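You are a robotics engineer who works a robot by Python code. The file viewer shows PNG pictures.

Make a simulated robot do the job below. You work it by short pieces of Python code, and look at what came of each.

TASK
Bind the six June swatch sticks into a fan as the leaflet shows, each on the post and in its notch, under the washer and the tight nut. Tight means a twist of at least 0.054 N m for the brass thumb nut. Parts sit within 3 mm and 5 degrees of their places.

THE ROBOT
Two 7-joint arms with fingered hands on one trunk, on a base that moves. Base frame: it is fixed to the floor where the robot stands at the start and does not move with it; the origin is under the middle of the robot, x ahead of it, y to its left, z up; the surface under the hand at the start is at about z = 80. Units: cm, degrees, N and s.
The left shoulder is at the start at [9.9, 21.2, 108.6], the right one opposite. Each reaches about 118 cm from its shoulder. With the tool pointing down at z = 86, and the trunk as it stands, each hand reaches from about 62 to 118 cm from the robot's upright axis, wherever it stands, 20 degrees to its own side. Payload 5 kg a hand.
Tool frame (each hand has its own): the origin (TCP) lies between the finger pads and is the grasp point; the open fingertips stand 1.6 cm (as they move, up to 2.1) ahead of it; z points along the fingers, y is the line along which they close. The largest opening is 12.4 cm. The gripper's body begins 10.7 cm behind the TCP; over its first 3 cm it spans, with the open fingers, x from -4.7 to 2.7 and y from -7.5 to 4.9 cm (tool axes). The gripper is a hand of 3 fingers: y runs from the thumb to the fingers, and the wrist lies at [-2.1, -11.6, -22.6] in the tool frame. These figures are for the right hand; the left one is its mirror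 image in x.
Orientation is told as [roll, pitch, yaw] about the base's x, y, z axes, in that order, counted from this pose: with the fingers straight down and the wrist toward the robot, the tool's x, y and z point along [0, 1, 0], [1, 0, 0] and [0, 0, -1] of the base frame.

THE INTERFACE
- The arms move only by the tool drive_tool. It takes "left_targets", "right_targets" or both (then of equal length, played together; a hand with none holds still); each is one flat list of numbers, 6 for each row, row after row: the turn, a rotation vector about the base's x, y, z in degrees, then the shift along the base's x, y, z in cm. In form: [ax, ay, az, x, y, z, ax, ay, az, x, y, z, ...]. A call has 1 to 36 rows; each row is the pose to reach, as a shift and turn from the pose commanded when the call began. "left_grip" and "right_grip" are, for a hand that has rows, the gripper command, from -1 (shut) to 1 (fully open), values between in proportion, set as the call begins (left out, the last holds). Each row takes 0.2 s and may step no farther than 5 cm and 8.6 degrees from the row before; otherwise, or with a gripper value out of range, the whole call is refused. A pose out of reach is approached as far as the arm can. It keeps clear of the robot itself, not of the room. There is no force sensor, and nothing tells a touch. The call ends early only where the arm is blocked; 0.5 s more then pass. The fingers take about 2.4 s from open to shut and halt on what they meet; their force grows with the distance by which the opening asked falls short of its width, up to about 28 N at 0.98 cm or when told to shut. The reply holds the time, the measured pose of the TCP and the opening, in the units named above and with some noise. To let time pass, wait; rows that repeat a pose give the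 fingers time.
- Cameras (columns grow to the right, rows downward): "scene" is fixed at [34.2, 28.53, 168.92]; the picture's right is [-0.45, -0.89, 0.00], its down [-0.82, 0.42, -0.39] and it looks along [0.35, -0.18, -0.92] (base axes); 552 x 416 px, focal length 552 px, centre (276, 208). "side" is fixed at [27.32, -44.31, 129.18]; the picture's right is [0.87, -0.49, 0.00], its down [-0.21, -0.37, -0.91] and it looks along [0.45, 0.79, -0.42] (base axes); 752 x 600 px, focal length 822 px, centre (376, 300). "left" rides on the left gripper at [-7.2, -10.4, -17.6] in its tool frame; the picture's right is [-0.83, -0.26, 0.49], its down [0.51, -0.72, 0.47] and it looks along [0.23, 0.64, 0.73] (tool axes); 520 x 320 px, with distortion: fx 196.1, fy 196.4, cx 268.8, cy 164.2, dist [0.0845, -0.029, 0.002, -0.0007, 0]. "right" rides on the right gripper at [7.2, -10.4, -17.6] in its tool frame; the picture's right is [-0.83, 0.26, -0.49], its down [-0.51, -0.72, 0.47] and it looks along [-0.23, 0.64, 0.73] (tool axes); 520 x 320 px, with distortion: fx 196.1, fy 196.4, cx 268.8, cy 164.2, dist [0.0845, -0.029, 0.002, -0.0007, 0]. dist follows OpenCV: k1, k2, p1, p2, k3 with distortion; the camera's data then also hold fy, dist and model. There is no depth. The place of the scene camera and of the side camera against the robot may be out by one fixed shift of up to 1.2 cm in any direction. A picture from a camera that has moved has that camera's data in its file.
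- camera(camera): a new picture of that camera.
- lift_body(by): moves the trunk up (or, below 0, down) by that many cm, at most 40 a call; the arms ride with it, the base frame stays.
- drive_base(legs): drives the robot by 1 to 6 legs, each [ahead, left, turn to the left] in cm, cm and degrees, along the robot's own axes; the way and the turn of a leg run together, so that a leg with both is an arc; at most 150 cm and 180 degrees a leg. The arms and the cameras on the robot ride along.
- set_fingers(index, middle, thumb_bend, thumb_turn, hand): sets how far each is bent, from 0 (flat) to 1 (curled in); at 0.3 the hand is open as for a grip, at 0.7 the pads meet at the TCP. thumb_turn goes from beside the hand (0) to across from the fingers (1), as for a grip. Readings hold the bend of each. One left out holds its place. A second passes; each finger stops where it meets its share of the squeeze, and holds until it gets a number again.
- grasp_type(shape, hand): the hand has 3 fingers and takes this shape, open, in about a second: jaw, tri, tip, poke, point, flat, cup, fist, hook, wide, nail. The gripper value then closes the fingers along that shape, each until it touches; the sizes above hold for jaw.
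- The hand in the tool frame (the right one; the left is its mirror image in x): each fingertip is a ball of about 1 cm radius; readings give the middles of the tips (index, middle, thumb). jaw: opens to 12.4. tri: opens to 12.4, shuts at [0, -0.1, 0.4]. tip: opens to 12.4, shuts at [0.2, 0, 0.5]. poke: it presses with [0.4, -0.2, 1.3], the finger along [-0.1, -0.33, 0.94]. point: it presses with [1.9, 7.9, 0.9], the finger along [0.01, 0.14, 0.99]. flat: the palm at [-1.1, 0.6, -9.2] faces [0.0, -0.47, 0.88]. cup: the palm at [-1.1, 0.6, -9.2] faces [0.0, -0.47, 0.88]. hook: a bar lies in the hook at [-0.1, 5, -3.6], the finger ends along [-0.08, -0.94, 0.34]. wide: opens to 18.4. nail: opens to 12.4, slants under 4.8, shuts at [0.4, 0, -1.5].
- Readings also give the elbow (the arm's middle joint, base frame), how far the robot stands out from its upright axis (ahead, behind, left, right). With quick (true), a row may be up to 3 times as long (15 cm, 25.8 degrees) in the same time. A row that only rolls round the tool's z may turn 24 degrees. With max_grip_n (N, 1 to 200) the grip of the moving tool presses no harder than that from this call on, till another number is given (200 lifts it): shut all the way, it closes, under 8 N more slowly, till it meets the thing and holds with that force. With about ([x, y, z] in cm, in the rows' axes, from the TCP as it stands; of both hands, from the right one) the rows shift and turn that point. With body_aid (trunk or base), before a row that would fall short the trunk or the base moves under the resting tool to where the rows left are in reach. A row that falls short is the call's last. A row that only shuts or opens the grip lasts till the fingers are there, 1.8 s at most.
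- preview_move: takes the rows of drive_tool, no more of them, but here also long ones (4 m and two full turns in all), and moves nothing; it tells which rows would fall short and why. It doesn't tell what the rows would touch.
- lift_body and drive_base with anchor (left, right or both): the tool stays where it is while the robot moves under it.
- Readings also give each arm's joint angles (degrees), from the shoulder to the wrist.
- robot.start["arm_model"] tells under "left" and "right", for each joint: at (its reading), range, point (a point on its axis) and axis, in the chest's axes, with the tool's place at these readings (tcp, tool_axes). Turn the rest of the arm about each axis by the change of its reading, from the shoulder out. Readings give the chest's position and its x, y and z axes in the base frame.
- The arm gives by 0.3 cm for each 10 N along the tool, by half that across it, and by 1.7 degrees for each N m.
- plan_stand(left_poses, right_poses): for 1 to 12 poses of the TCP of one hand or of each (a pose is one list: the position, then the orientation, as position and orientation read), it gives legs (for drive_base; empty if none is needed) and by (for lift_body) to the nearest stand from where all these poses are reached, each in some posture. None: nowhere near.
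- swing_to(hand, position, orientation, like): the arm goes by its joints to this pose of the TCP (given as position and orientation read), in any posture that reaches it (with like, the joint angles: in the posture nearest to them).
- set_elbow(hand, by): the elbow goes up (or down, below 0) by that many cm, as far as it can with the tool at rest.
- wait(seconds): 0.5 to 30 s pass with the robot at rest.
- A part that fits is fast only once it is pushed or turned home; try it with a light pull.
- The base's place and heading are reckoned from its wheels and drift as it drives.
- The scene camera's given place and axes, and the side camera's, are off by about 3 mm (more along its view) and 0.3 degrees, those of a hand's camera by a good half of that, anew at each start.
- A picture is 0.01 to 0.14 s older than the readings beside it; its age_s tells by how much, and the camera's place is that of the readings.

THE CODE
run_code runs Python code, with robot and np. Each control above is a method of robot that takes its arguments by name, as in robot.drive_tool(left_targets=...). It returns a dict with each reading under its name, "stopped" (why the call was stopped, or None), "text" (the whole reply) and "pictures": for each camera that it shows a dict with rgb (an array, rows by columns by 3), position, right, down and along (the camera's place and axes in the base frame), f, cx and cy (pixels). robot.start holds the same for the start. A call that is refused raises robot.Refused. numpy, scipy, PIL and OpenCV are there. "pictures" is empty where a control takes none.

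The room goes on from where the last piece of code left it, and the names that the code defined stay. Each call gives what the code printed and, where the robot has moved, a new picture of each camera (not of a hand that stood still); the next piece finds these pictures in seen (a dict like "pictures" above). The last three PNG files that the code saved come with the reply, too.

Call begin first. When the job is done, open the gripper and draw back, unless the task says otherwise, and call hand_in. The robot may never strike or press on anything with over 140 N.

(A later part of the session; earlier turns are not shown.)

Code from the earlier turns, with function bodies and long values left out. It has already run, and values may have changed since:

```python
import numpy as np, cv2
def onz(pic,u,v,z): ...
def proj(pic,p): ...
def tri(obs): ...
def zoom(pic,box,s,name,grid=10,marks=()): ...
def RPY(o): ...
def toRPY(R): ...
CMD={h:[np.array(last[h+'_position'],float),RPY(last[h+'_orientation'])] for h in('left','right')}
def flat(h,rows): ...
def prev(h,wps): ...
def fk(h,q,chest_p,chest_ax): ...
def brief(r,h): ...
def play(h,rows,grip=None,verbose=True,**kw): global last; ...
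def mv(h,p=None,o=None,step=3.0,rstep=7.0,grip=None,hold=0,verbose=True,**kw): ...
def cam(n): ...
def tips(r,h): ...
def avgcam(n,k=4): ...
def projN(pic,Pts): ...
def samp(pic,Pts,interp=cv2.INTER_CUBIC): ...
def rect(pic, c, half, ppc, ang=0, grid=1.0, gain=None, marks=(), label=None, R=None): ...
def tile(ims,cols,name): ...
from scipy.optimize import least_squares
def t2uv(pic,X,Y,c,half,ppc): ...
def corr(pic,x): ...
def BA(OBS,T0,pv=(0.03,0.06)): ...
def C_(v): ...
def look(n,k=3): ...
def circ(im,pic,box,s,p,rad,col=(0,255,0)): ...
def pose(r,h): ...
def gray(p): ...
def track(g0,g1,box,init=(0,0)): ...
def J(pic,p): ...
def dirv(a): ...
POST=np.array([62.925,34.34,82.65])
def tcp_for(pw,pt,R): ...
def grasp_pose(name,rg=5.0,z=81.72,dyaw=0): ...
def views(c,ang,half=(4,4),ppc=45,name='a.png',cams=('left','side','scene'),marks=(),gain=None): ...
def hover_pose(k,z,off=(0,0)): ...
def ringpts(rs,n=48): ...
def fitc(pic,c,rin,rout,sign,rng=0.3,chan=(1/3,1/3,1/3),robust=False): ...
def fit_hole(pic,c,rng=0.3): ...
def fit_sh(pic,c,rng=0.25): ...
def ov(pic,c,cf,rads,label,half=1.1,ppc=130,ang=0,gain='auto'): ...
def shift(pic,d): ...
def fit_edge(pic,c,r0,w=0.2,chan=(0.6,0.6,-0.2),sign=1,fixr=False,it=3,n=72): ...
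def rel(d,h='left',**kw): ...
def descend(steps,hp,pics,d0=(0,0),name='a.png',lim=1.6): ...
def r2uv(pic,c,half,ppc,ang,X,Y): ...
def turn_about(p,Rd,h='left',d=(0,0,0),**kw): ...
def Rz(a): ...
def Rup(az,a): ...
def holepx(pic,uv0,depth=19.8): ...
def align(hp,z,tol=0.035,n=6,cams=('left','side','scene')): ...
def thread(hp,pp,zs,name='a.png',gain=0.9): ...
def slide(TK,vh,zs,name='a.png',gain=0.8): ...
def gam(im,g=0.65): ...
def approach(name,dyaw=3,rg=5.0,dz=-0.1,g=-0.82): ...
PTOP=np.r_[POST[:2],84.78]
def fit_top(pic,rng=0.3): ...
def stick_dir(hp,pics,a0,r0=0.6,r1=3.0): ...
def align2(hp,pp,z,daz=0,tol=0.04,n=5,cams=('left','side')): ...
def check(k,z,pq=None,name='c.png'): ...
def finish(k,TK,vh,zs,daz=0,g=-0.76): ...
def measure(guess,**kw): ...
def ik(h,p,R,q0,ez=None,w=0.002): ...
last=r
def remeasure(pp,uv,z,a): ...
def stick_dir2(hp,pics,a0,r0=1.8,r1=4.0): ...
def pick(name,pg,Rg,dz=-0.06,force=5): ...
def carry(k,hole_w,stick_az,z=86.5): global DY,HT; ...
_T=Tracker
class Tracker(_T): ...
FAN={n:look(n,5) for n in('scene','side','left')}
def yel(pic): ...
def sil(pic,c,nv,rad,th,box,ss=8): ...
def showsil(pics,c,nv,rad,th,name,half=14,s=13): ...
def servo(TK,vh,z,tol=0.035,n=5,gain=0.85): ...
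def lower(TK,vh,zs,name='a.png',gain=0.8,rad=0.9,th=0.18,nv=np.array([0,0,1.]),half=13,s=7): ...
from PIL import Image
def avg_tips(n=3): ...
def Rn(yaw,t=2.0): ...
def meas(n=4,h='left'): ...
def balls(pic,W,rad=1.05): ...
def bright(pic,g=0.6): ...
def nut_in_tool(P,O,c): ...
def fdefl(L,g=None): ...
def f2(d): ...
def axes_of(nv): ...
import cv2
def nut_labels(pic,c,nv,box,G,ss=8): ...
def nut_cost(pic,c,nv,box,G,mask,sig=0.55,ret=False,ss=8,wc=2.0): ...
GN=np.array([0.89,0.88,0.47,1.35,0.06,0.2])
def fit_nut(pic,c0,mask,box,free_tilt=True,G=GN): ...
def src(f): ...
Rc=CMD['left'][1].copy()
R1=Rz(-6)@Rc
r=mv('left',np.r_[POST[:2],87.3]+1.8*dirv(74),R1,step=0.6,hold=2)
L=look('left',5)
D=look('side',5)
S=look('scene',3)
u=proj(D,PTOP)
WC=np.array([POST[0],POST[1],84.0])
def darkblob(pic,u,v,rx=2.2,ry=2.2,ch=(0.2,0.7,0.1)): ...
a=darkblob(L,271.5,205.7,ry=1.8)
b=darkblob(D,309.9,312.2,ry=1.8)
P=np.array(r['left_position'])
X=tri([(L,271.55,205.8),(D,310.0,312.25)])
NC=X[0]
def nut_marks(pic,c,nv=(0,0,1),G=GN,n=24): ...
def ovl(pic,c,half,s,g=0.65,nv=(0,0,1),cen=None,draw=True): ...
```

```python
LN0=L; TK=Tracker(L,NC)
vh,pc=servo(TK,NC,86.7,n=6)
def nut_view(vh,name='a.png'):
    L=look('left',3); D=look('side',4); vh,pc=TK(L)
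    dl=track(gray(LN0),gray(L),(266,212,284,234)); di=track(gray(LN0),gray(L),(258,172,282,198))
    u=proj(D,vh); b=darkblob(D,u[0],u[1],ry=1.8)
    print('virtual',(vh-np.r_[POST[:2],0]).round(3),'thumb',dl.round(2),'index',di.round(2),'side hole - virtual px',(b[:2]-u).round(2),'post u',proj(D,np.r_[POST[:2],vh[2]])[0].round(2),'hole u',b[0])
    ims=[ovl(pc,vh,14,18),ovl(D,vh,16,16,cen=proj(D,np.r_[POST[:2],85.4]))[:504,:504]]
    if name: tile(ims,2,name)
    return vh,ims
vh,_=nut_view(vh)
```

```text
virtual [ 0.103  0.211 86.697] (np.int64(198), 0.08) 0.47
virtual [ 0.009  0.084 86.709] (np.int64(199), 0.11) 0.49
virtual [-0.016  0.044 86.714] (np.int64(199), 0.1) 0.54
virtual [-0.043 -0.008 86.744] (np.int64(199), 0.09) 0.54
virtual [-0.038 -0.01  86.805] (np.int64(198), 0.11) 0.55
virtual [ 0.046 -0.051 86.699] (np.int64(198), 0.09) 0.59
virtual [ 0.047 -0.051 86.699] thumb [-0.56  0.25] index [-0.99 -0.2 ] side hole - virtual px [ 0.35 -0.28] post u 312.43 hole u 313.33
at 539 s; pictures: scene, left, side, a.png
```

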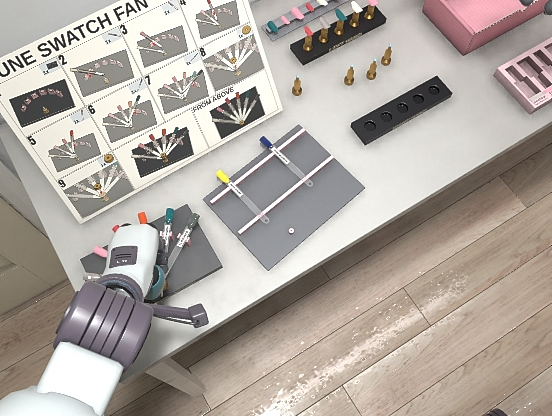

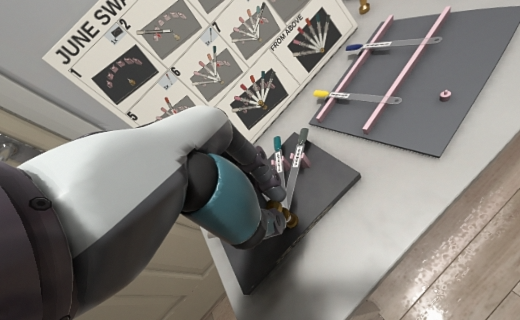

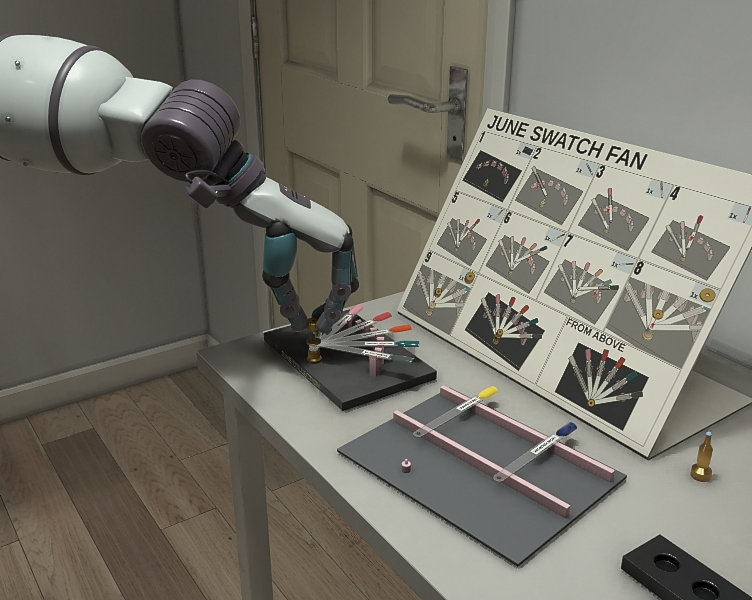

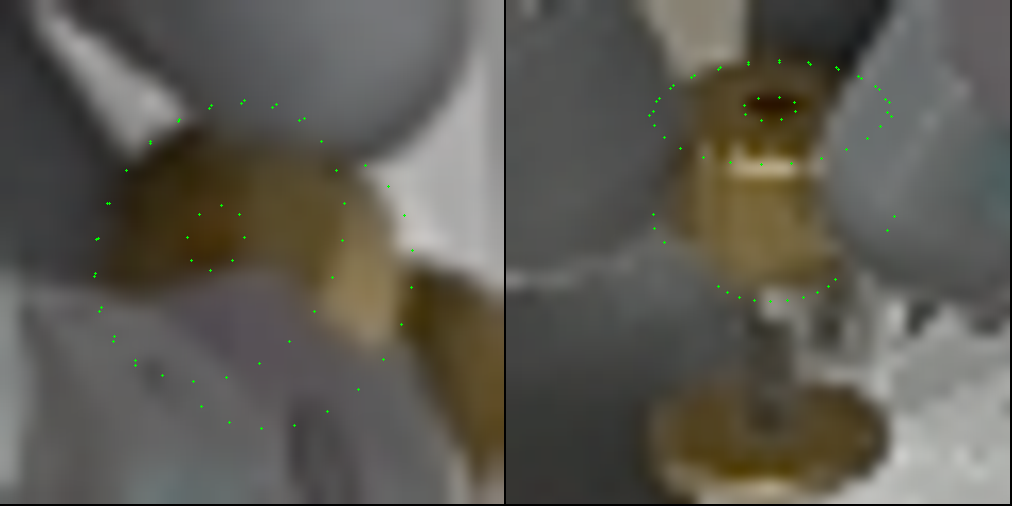

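```python
def nut_now(k=3):
    L=look('left',k); D=look('side',k+1); vh,pc=TK(L)
    dl=track(gray(LN0),gray(L),(266,212,284,234)); di=track(gray(LN0),gray(L),(258,172,282,198))
    sh=(dl+di)/2; u=proj(D,vh); b=darkblob(D,u[0],u[1],ry=1.8)
    X,res=tri([(pc,271.55+sh[0],205.8+sh[1]),(D,b[0],b[1])])
    print('nut',(X-np.r_[POST[:2],0]).round(3),'virtual',(vh-np.r_[POST[:2],0]).round(3),'thumb',dl.round(2),'index',di.round(2),'res',np.round(res,1).tolist(),'w',last['left_width'])
    return X,vh,pc,D
def pair(X,pc,D,s=18):
    return [ovl(pc,X,14,s,cen=(274,207)),ovl(D,X,14,s,cen=proj(D,np.r_[POST[:2],85.5]))]
for i in range(3):
    X,vh,pc,D=nut_now()
    e=np.r_[POST[:2],86.55]-X
    if i>0 and np.linalg.norm(e[:2])<0.04: break
    rel(e*np.array([0.7,0.7,1]),step=0.2,verbose=False)
else: X,vh,pc,D=nut_now()
tile(pair(X,pc,D),2,'a.png')
```

```text
nut [ 0.114  0.023 86.681] virtual [ 0.047 -0.05  86.699] thumb [-0.55  0.24] index [-0.97 -0.19] res [[-0.0, -0.1], [-0.0, 0.0]] w 0.59
nut [ 0.063  0.087 86.59 ] virtual [-0.014  0.002 86.627] thumb [-0.55  0.33] index [-1.13 -0.28] res [[0.0, 0.0], [0.0, -0.0]] w 0.59
nut [ 0.004  0.042 86.498] virtual [-0.072 -0.036 86.529] thumb [-0.55  0.57] index [-1.08 -0.63] res [[0.0, 0.0], [0.0, -0.0]] w 0.59
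nut [-0.026 -0.017 86.477] virtual [-0.101 -0.089 86.495] thumb [-0.57  0.72] index [-0.97 -0.76] res [[-0.1, -0.1], [-0.1, 0.1]] w 0.59
at 540 s; pictures: scene, side, a.png
```

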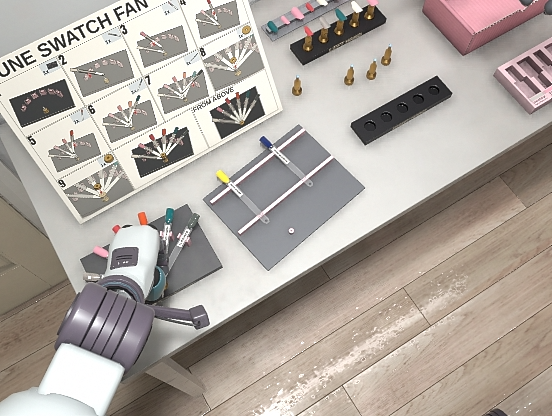

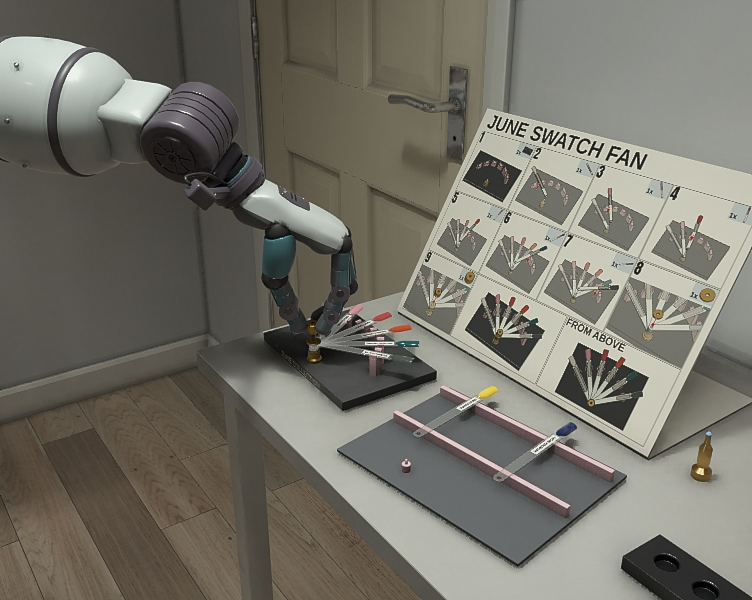

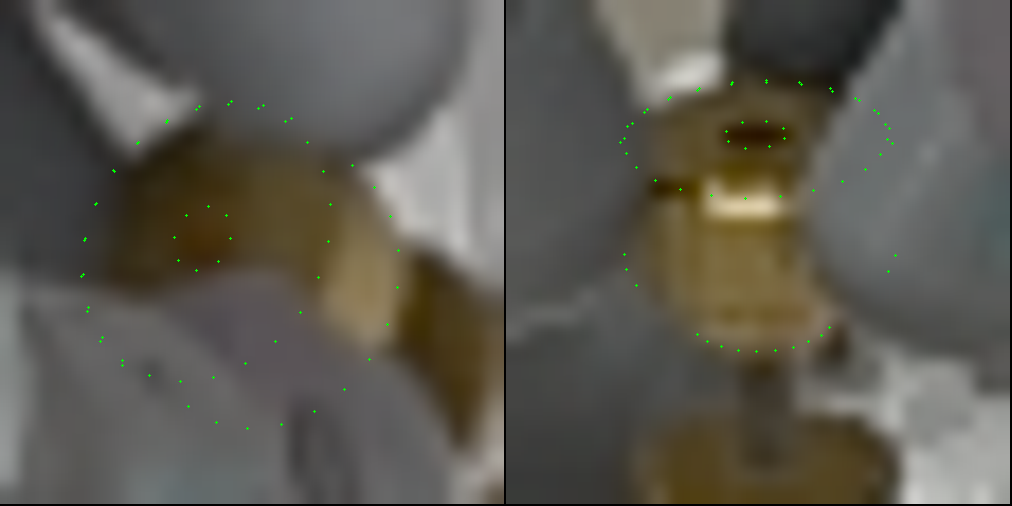

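```python
ims=[[],[]]
for z in (86.3,86.15,86.0):
    e=np.r_[POST[:2],z]-X; e[:2]=np.clip(0.6*e[:2],-0.06,0.06); e[2]=max(e[2],-0.2)
    rel(e,step=0.1,verbose=False)
    X,vh,pc,D=nut_now(); p=pair(X,pc,D,12); ims[0].append(p[0]); ims[1].append(p[1])
    if X[2]-vh[2]>0.1: break
tile(ims[0]+ims[1],len(ims[0]),'a.png'); print(CMD['left'][0],last['left_position'],last['left_fingertips'])
```

```text
nut [-0.03  -0.022 86.277] virtual [-0.107 -0.091 86.305] thumb [-0.56  0.8 ] index [-1.01 -1.03] res [[0.0, 0.0], [0.0, -0.0]] w 0.59
nut [ 0.06   0.019 86.152] virtual [-0.055 -0.003 86.2  ] thumb [-0.93 -0.43] index [-0.58 -1.27] res [[0.2, 0.3], [0.2, -0.2]] w 0.39
nut [ 0.077 -0.095 86.071] virtual [-0.116 -0.112 86.087] thumb [-1.47 -1.95] index [-0.61 -0.58] res [[0.0, 0.1], [0.1, -0.0]] w 0.32
[62.944 34.424 86.327] [62.83, 34.42, 86.32] [[-1.17, 0.83, 0.51], [1.22, 0.82, 0.45], [0.06, -1.42, 0.27]]
at 543 s; pictures: scene, left, side, a.png
```

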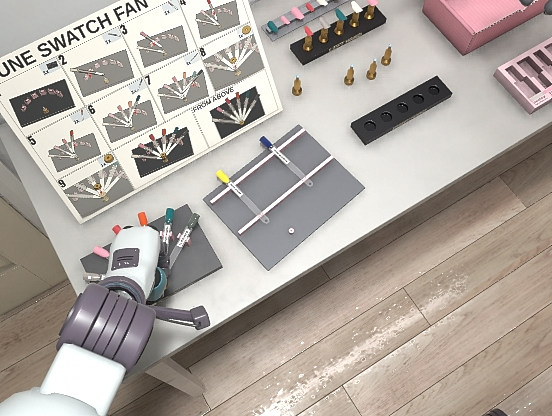

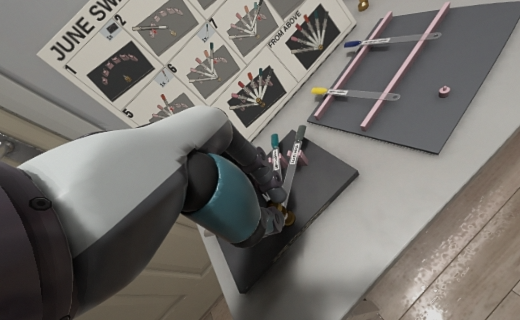

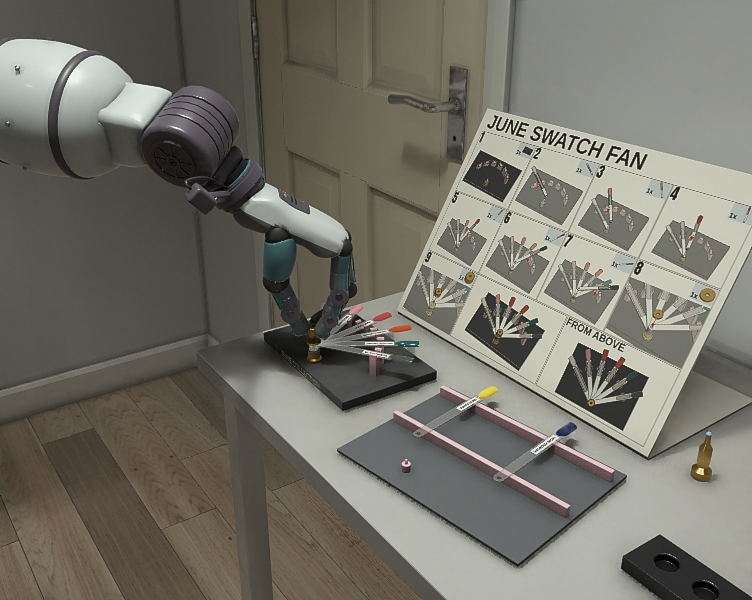

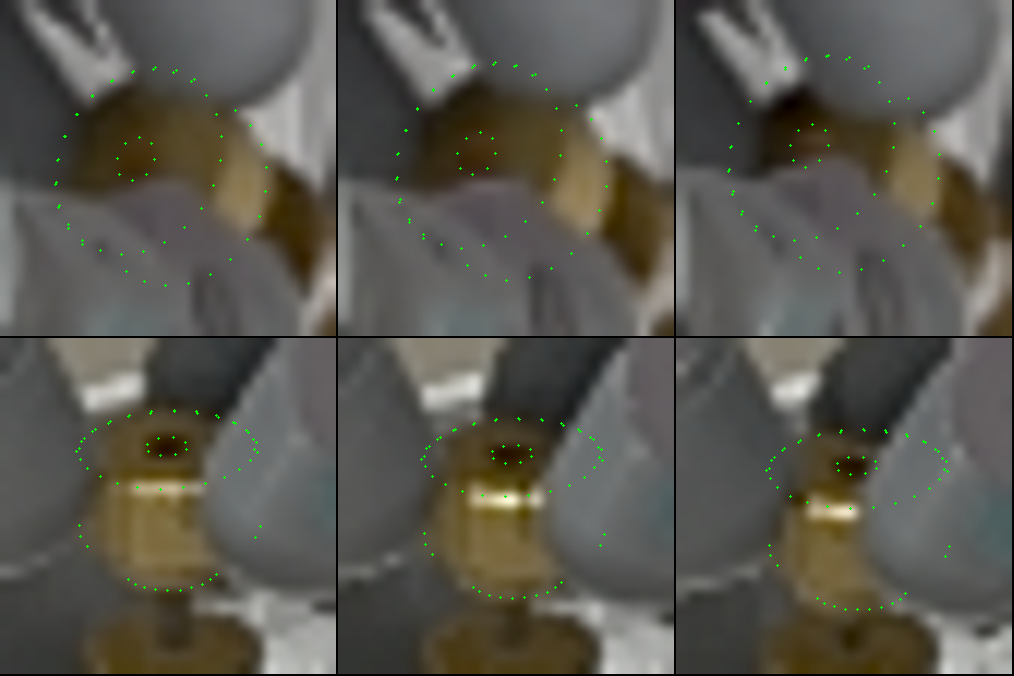

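```python
D=look('side',6); L=look('left',4)
u=proj(D,PTOP)
zoom(bright(D,0.6),(int(u[0])-22,int(u[1])-24,int(u[0])+22,int(u[1])+20),22,'a.png',grid=5,marks=[proj(D,np.r_[POST[:2],z]) for z in (84.04,84.95,86.07)])
zoom(bright(L),(255,188,295,224),22,'b.png',grid=5)
print(np.round(track(gray(FAN['side']),gray(D),(330,365,440,410)),2),np.round(track(gray(FAN['side']),gray(D),(305,349,322,364)),2))
```

```text
[0.09 0.05] [ 0.48 -0.18]
at 543 s; pictures: a.png, b.png
```

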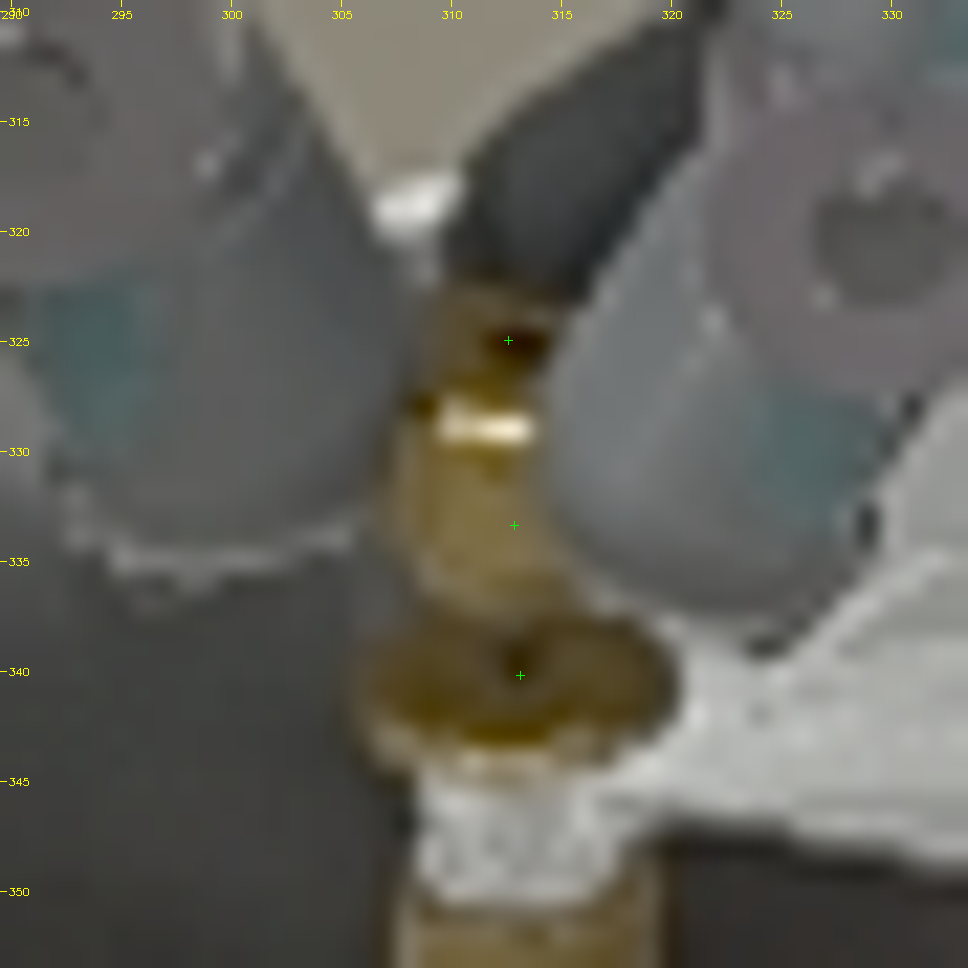

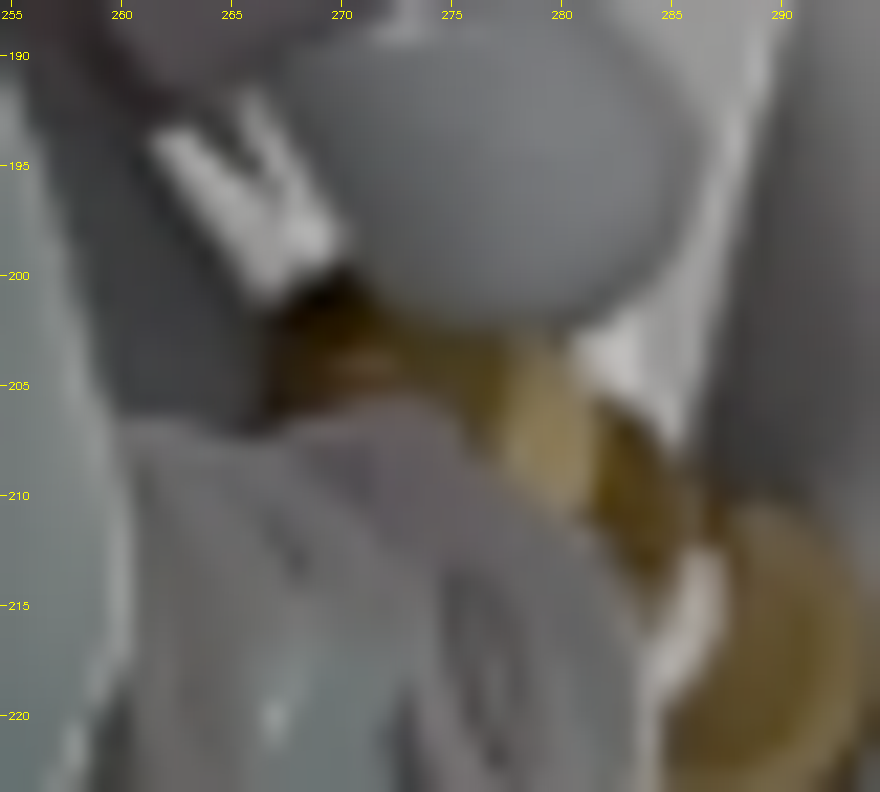

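```python
def axis_z(D,v):
    zs=np.linspace(84,87.5,351); vs=projN(D,np.c_[np.tile(POST[:2],(351,1)),zs])[:,1]
    return float(np.interp(-v,-vs,zs))
ims=[[],[]]
for i in range(3):
    e=np.r_[POST[:2],0]-X; e[:2]=np.clip(0.5*e[:2],-0.04,0.04); e[2]=-0.15
    rel(e,step=0.1,verbose=False)
    X,vh,pc,D=nut_now(); print('   z on axis',round(axis_z(D,proj(D,X)[1]),3),last['left_fingertips']); p=pair(X,pc,D,12); ims[0].append(p[0]); ims[1].append(p[1])
    if X[2]-vh[2]>0.12: break
tile(ims[0]+ims[1],len(ims[0]),'a.png'); print(CMD['left'][0],last['left_position'])
```

```text
Traceback (most recent call last):
  File "code134", line 8, in <module>
    X,vh,pc,D=nut_now(); print('   z on axis',round(axis_z(D,proj(D,X)[1]),3),last['left_fingertips']); p=pair(X,pc,D,12); ims[0].append(p[0]); ims[1].append(p[1])
              ~~~~~~~^^
  File "code131", line 3, in nut_now
    dl=track(gray(LN0),gray(L),(266,212,284,234)); di=track(gray(LN0),gray(L),(258,172,282,198))
  File "code22", line 9, in track
    cc,W=cv2.findTransformECC(g0[y0:y1,x0:x1].copy(),g1,W,cv2.MOTION_TRANSLATION,(3,100,1e-6),None,3)
         ~~~~~~~~~~~~~~~~~~~~^^^^^^^^^^^^^^^^^^^^^^^^^^^^^^^^^^^^^^^^^^^^^^^^^^^^^^^^^^^^^^^^^^^^^^^^
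cv2.error: OpenCV(4.12.0) /io/opencv/modules/video/src/ecc.cpp:589: error: (-7:Iterations do not converge) The algorithm stopped before its convergence. The correlation is going to be minimized. Images may be uncorrelated or non-overlapped in function 'findTransformECC'
at 543 s; pictures: scene, left, side
```

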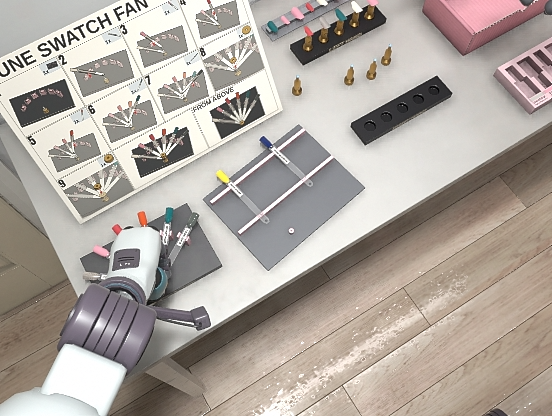

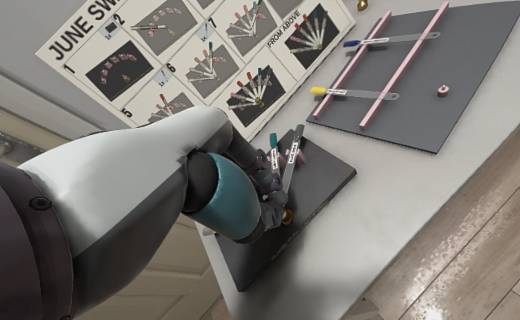

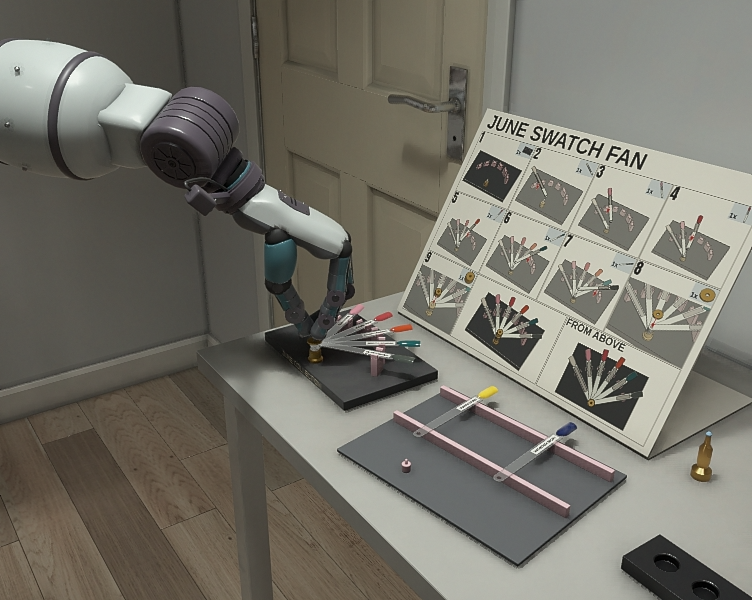

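```python
print(last['left_width'],last['left_fingertips'],last['left_position'],last['left_bend'],CMD['left'][0])
D=look('side',6); L=look('left',4); S=look('scene',4)
u=proj(D,PTOP)
zoom(bright(D,0.6),(int(u[0])-25,int(u[1])-20,int(u[0])+25,int(u[1])+30),19,'a.png',grid=5,marks=[proj(D,np.r_[POST[:2],z]) for z in (84.04,84.95,86.07)])
zoom(bright(L),(255,185,300,230),20,'b.png',grid=5)
zoom(bright(D,0.8),(260,290,445,415),6,'c.png',grid=0)
print(np.round(track(gray(FAN['side']),gray(D),(330,385,365,412)),2),np.round(track(gray(FAN['side']),gray(D),(415,360,442,390)),2),np.round(track(gray(FAN['side']),gray(D),(305,349,322,364)),2))
```

```text
0.03 [[-1.17, 0.4, 0.42], [1.28, 0.42, 0.34], [-0.05, -0.93, 0.17]] [62.76, 34.27, 86.3] [0.71, 0.71, 0.68, 1.0] [62.906 34.464 86.177]
[ 1.47 -0.34] [ 1.09 -0.37] [ 1.57 -0.33]
at 543 s; pictures: a.png, b.png, c.png
```

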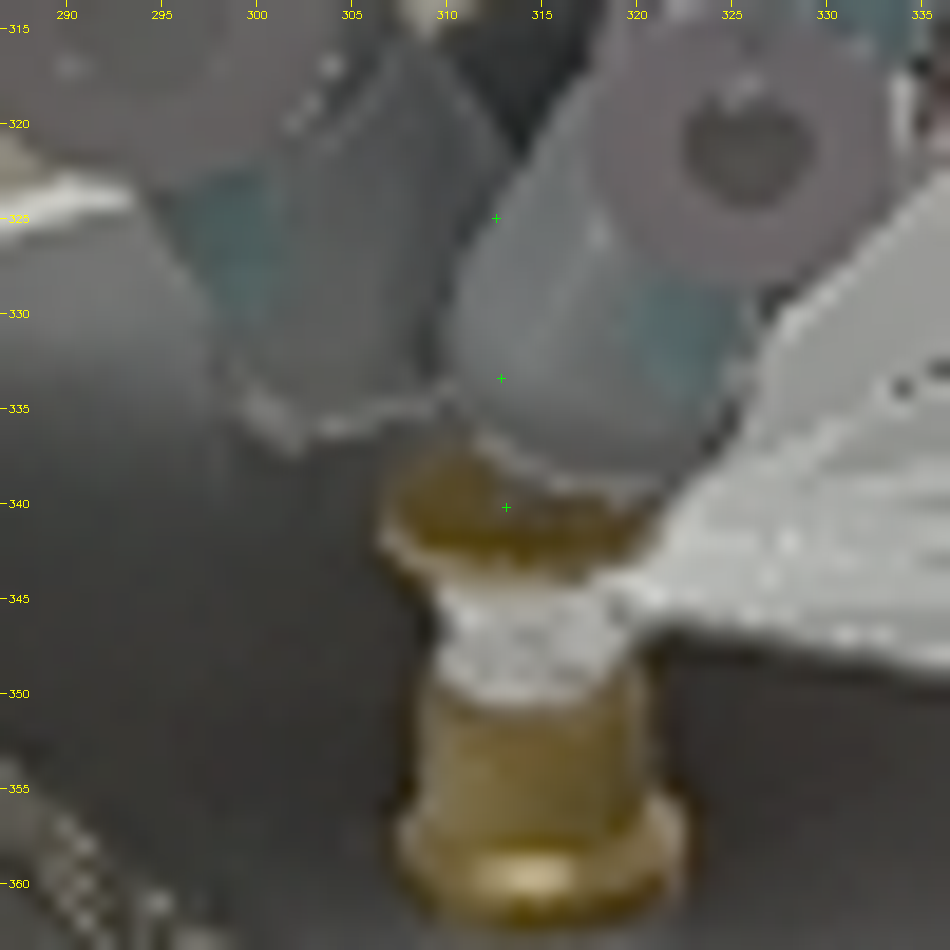

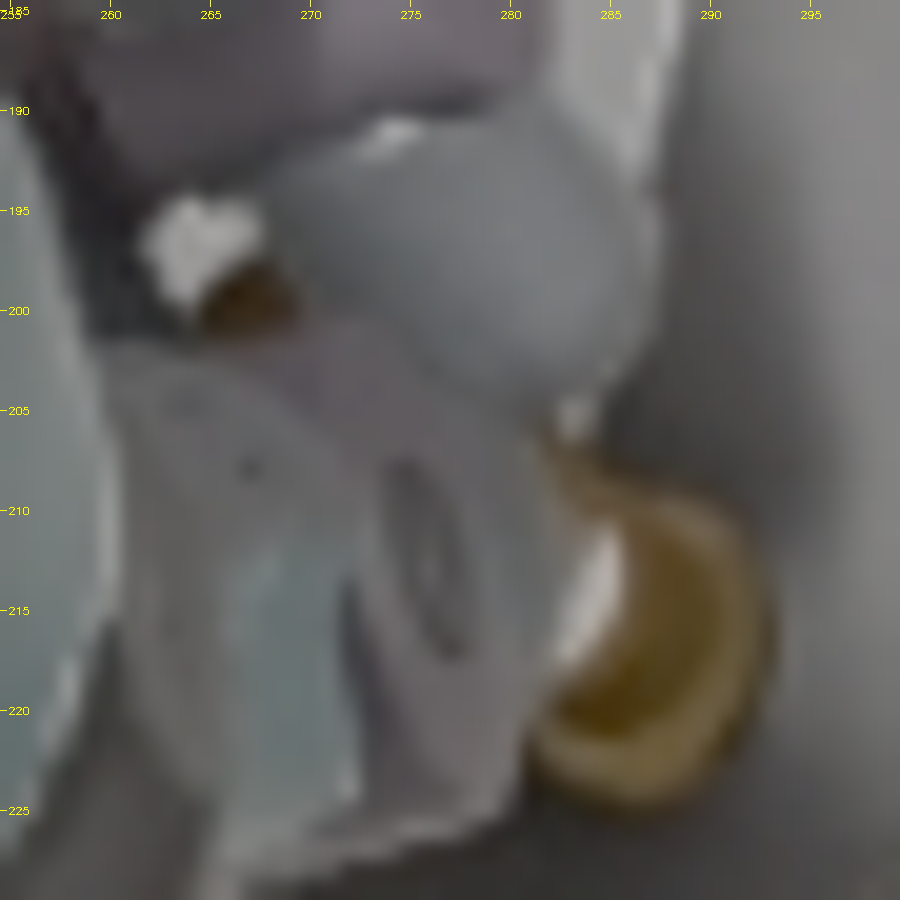

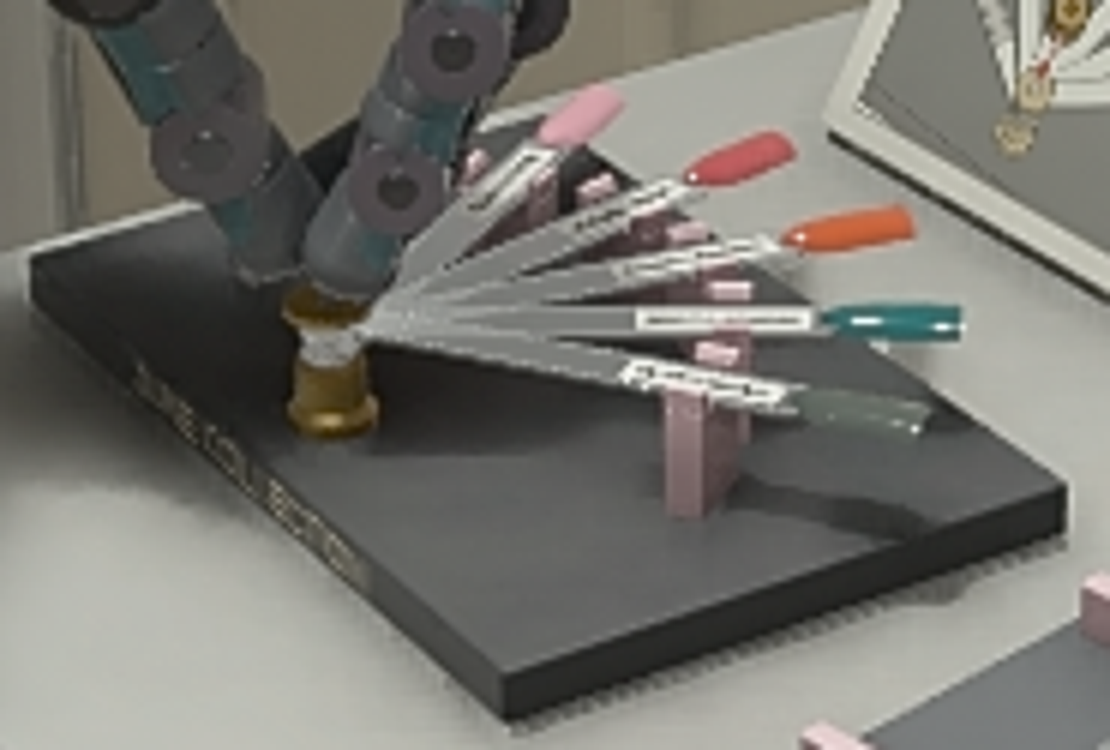

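```python
Image.fromarray(np.clip(S['rgb'],0,255).astype(np.uint8)).crop((40,170,260,380)).resize((1100,1050),Image.LANCZOS).save('a.png')
Image.fromarray(np.asarray(bright(L,0.7)['rgb'])).crop((190,110,400,320)).resize((1050,1050),Image.LANCZOS).save('b.png')
vh,pc=TK(L); print('virtual',vh-np.r_[POST[:2],0],TK.q)
for z in (84.04,84.7,85.4,86.0): print(z,onz(pc,266.5,198.3,z),onz(pc,264.7,201,z),onz(pc,269.3,198,z))
print('post in left',[proj(pc,np.r_[POST[:2]+[0.19,-0.03],z]).round(1) for z in (81.6,82.65,84.04,84.9,86.07)])
```

```text
virtual [-0.23  -0.223 85.904] (np.int64(199), 0.1)
84.04 [65.279 34.485 84.04 ] [65.166 34.866 84.04 ] [65.018 34.176 84.04 ]
84.7 [64.782 34.348 84.7  ] [64.673 34.716 84.7  ] [64.53  34.049 84.7  ]
85.4 [64.255 34.203 85.4  ] [64.15  34.558 85.4  ] [64.012 33.915 85.4  ]
86.0 [63.803 34.079 86.   ] [63.702 34.422 86.   ] [63.568 33.8   86.   ]
post in left [array([285.3, 215.9]), array([281.6, 213.3]), array([276.2, 209.7]), array([272.7, 207.2]), array([267.6, 203.7])]
at 543 s; pictures: a.png, b.png
```

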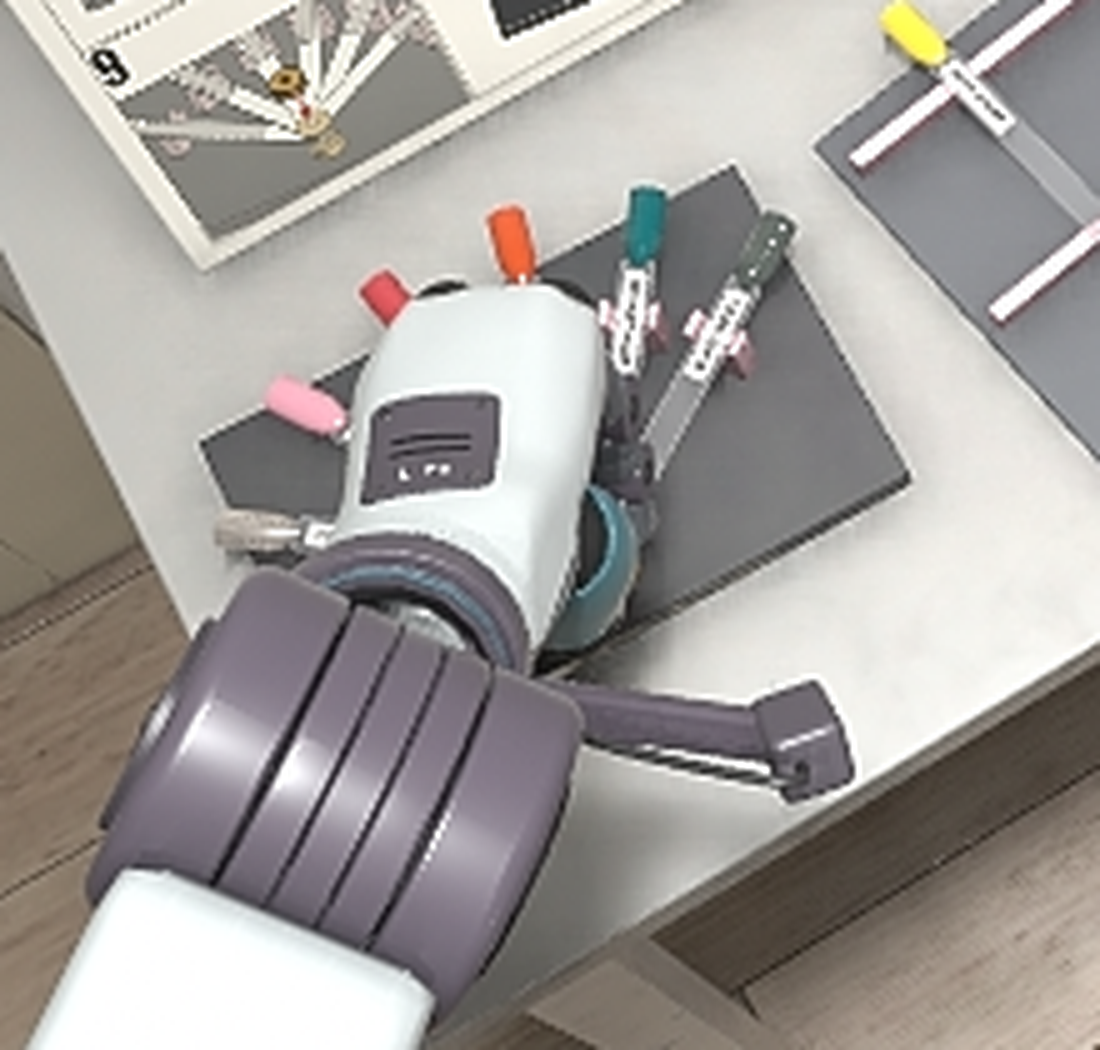

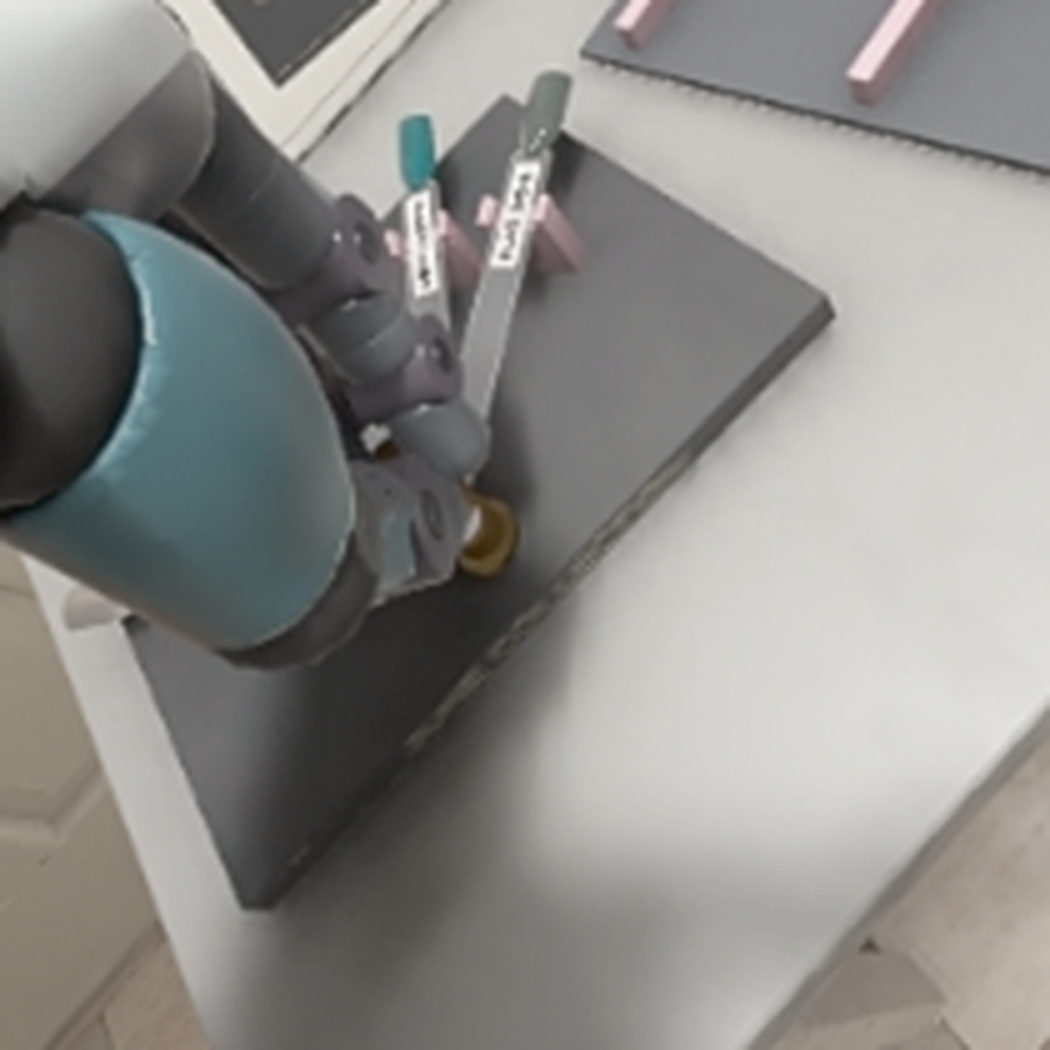

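```python
r=rel([0,0,0],grip=-0.55,hold=5)
print(r['left_fingertips'])
D=look('side',6); L=look('left',4)
u=proj(D,PTOP)
zoom(bright(D,0.6),(int(u[0])-25,int(u[1])-20,int(u[0])+25,int(u[1])+30),19,'a.png',grid=5,marks=[proj(D,np.r_[POST[:2],z]) for z in (84.04,84.95,86.07)])
zoom(bright(L),(255,185,300,230),20,'b.png',grid=5)
```

```text
t=545.8 pos=[62.93, 34.31, 86.26] ori=[0.1, -1.0, -16.2] w=2.77 bend=[0.59, 0.63, 0.61, 1.0] stop=None
[[-1.45, 2.55, 0.53], [1.32, 2.06, 0.37], [0.04, -2.45, 0.28]]
at 546 s; pictures: scene, left, side, a.png, b.png
```

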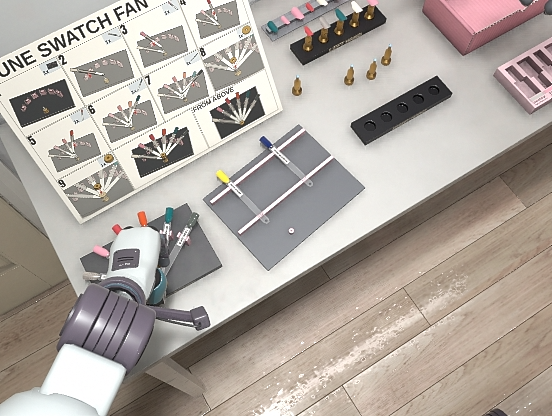

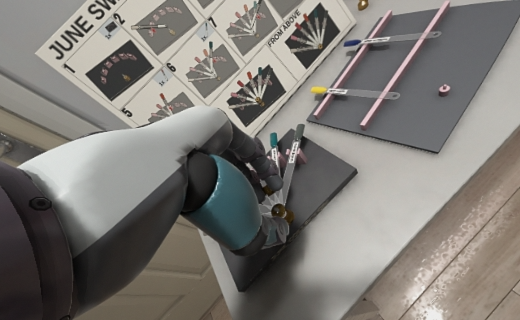

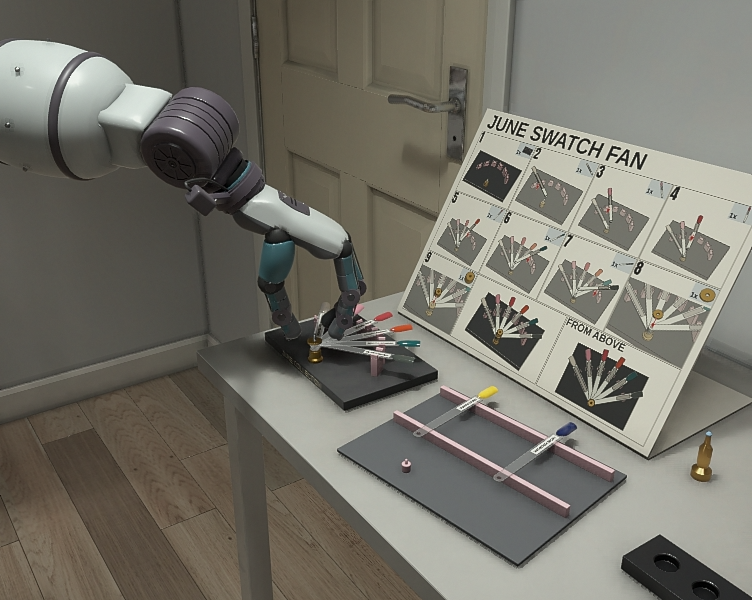

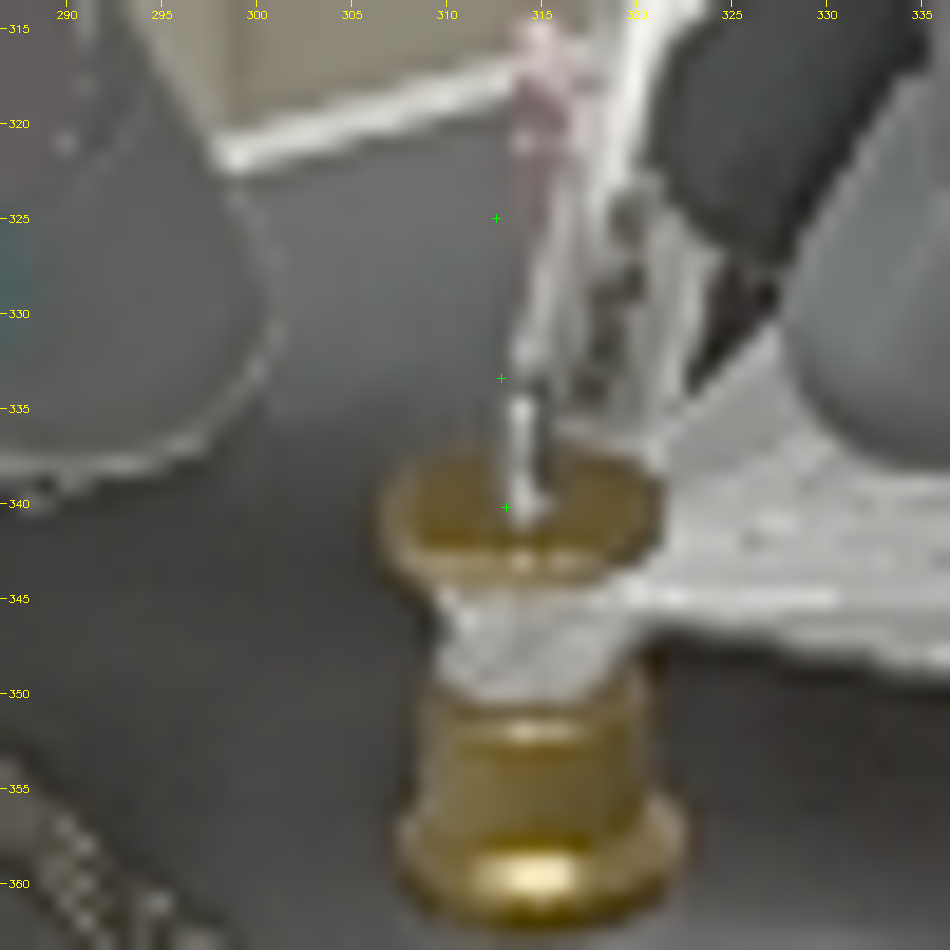

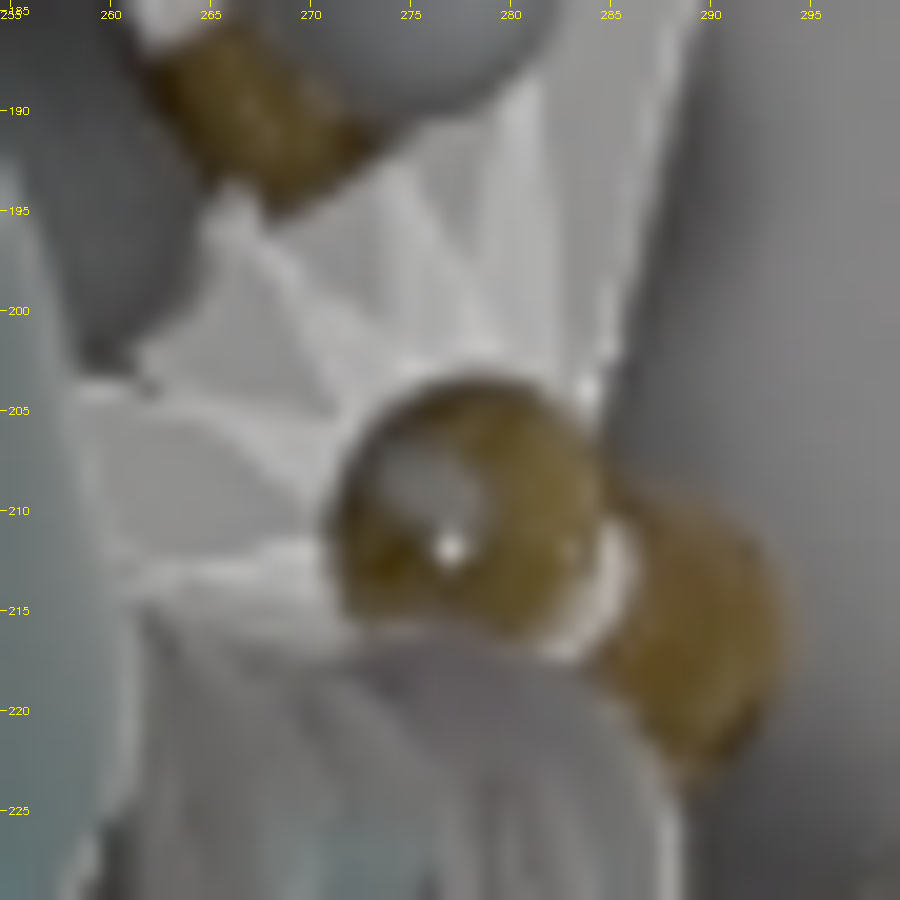

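```python
Lw=L
S=look('scene',2)
print('mat',[onz(S,*q,80.5)[:2].round(1) for q in [(203,201),(300,126),(364,188),(270,271)]])
print('jig',[onz(S,*q,81.4)[:2].round(1) for q in [(80,258),(187,203),(221,266),(112,326)]])
r=rel([0,0,1.2],step=0.2)
L=look('left',2); print(track(gray(Lw),gray(L),(262,184,272,194)),r['left_fingertips'])
r=rel([-0.5,-5,0],step=0.5)
L=look('left',3); print(r['left_fingertips'])
zoom(bright(L),(245,170,295,215),20,'b.png',grid=5)
```

```text
mat [array([73.9, 22.3]), array([79.6,  0.1]), array([63.3, -4.1]), array([57.2, 17.5])]
jig [array([73.3, 44.8]), array([74.4, 25. ]), array([61.4, 24.5]), array([60.3, 44. ])]
t=547.6 pos=[62.75, 34.38, 87.39] ori=[0.1, -1.0, -16.2] w=2.9 bend=[0.59, 0.63, 0.61, 1.0] stop=None
[ 1.115 -1.881] [[-1.31, 2.62, 0.48], [1.26, 2.17, 0.42], [0.04, -2.45, 0.28]]
t=550.3 pos=[62.41, 29.33, 87.46] ori=[0.1, -1.0, -16.1] w=2.81 bend=[0.59, 0.62, 0.61, 1.0] stop=None
[[-1.39, 2.5, 0.55], [1.26, 2.23, 0.37], [0.04, -2.45, 0.28]]
at 550 s; pictures: scene, left, side, b.png
```

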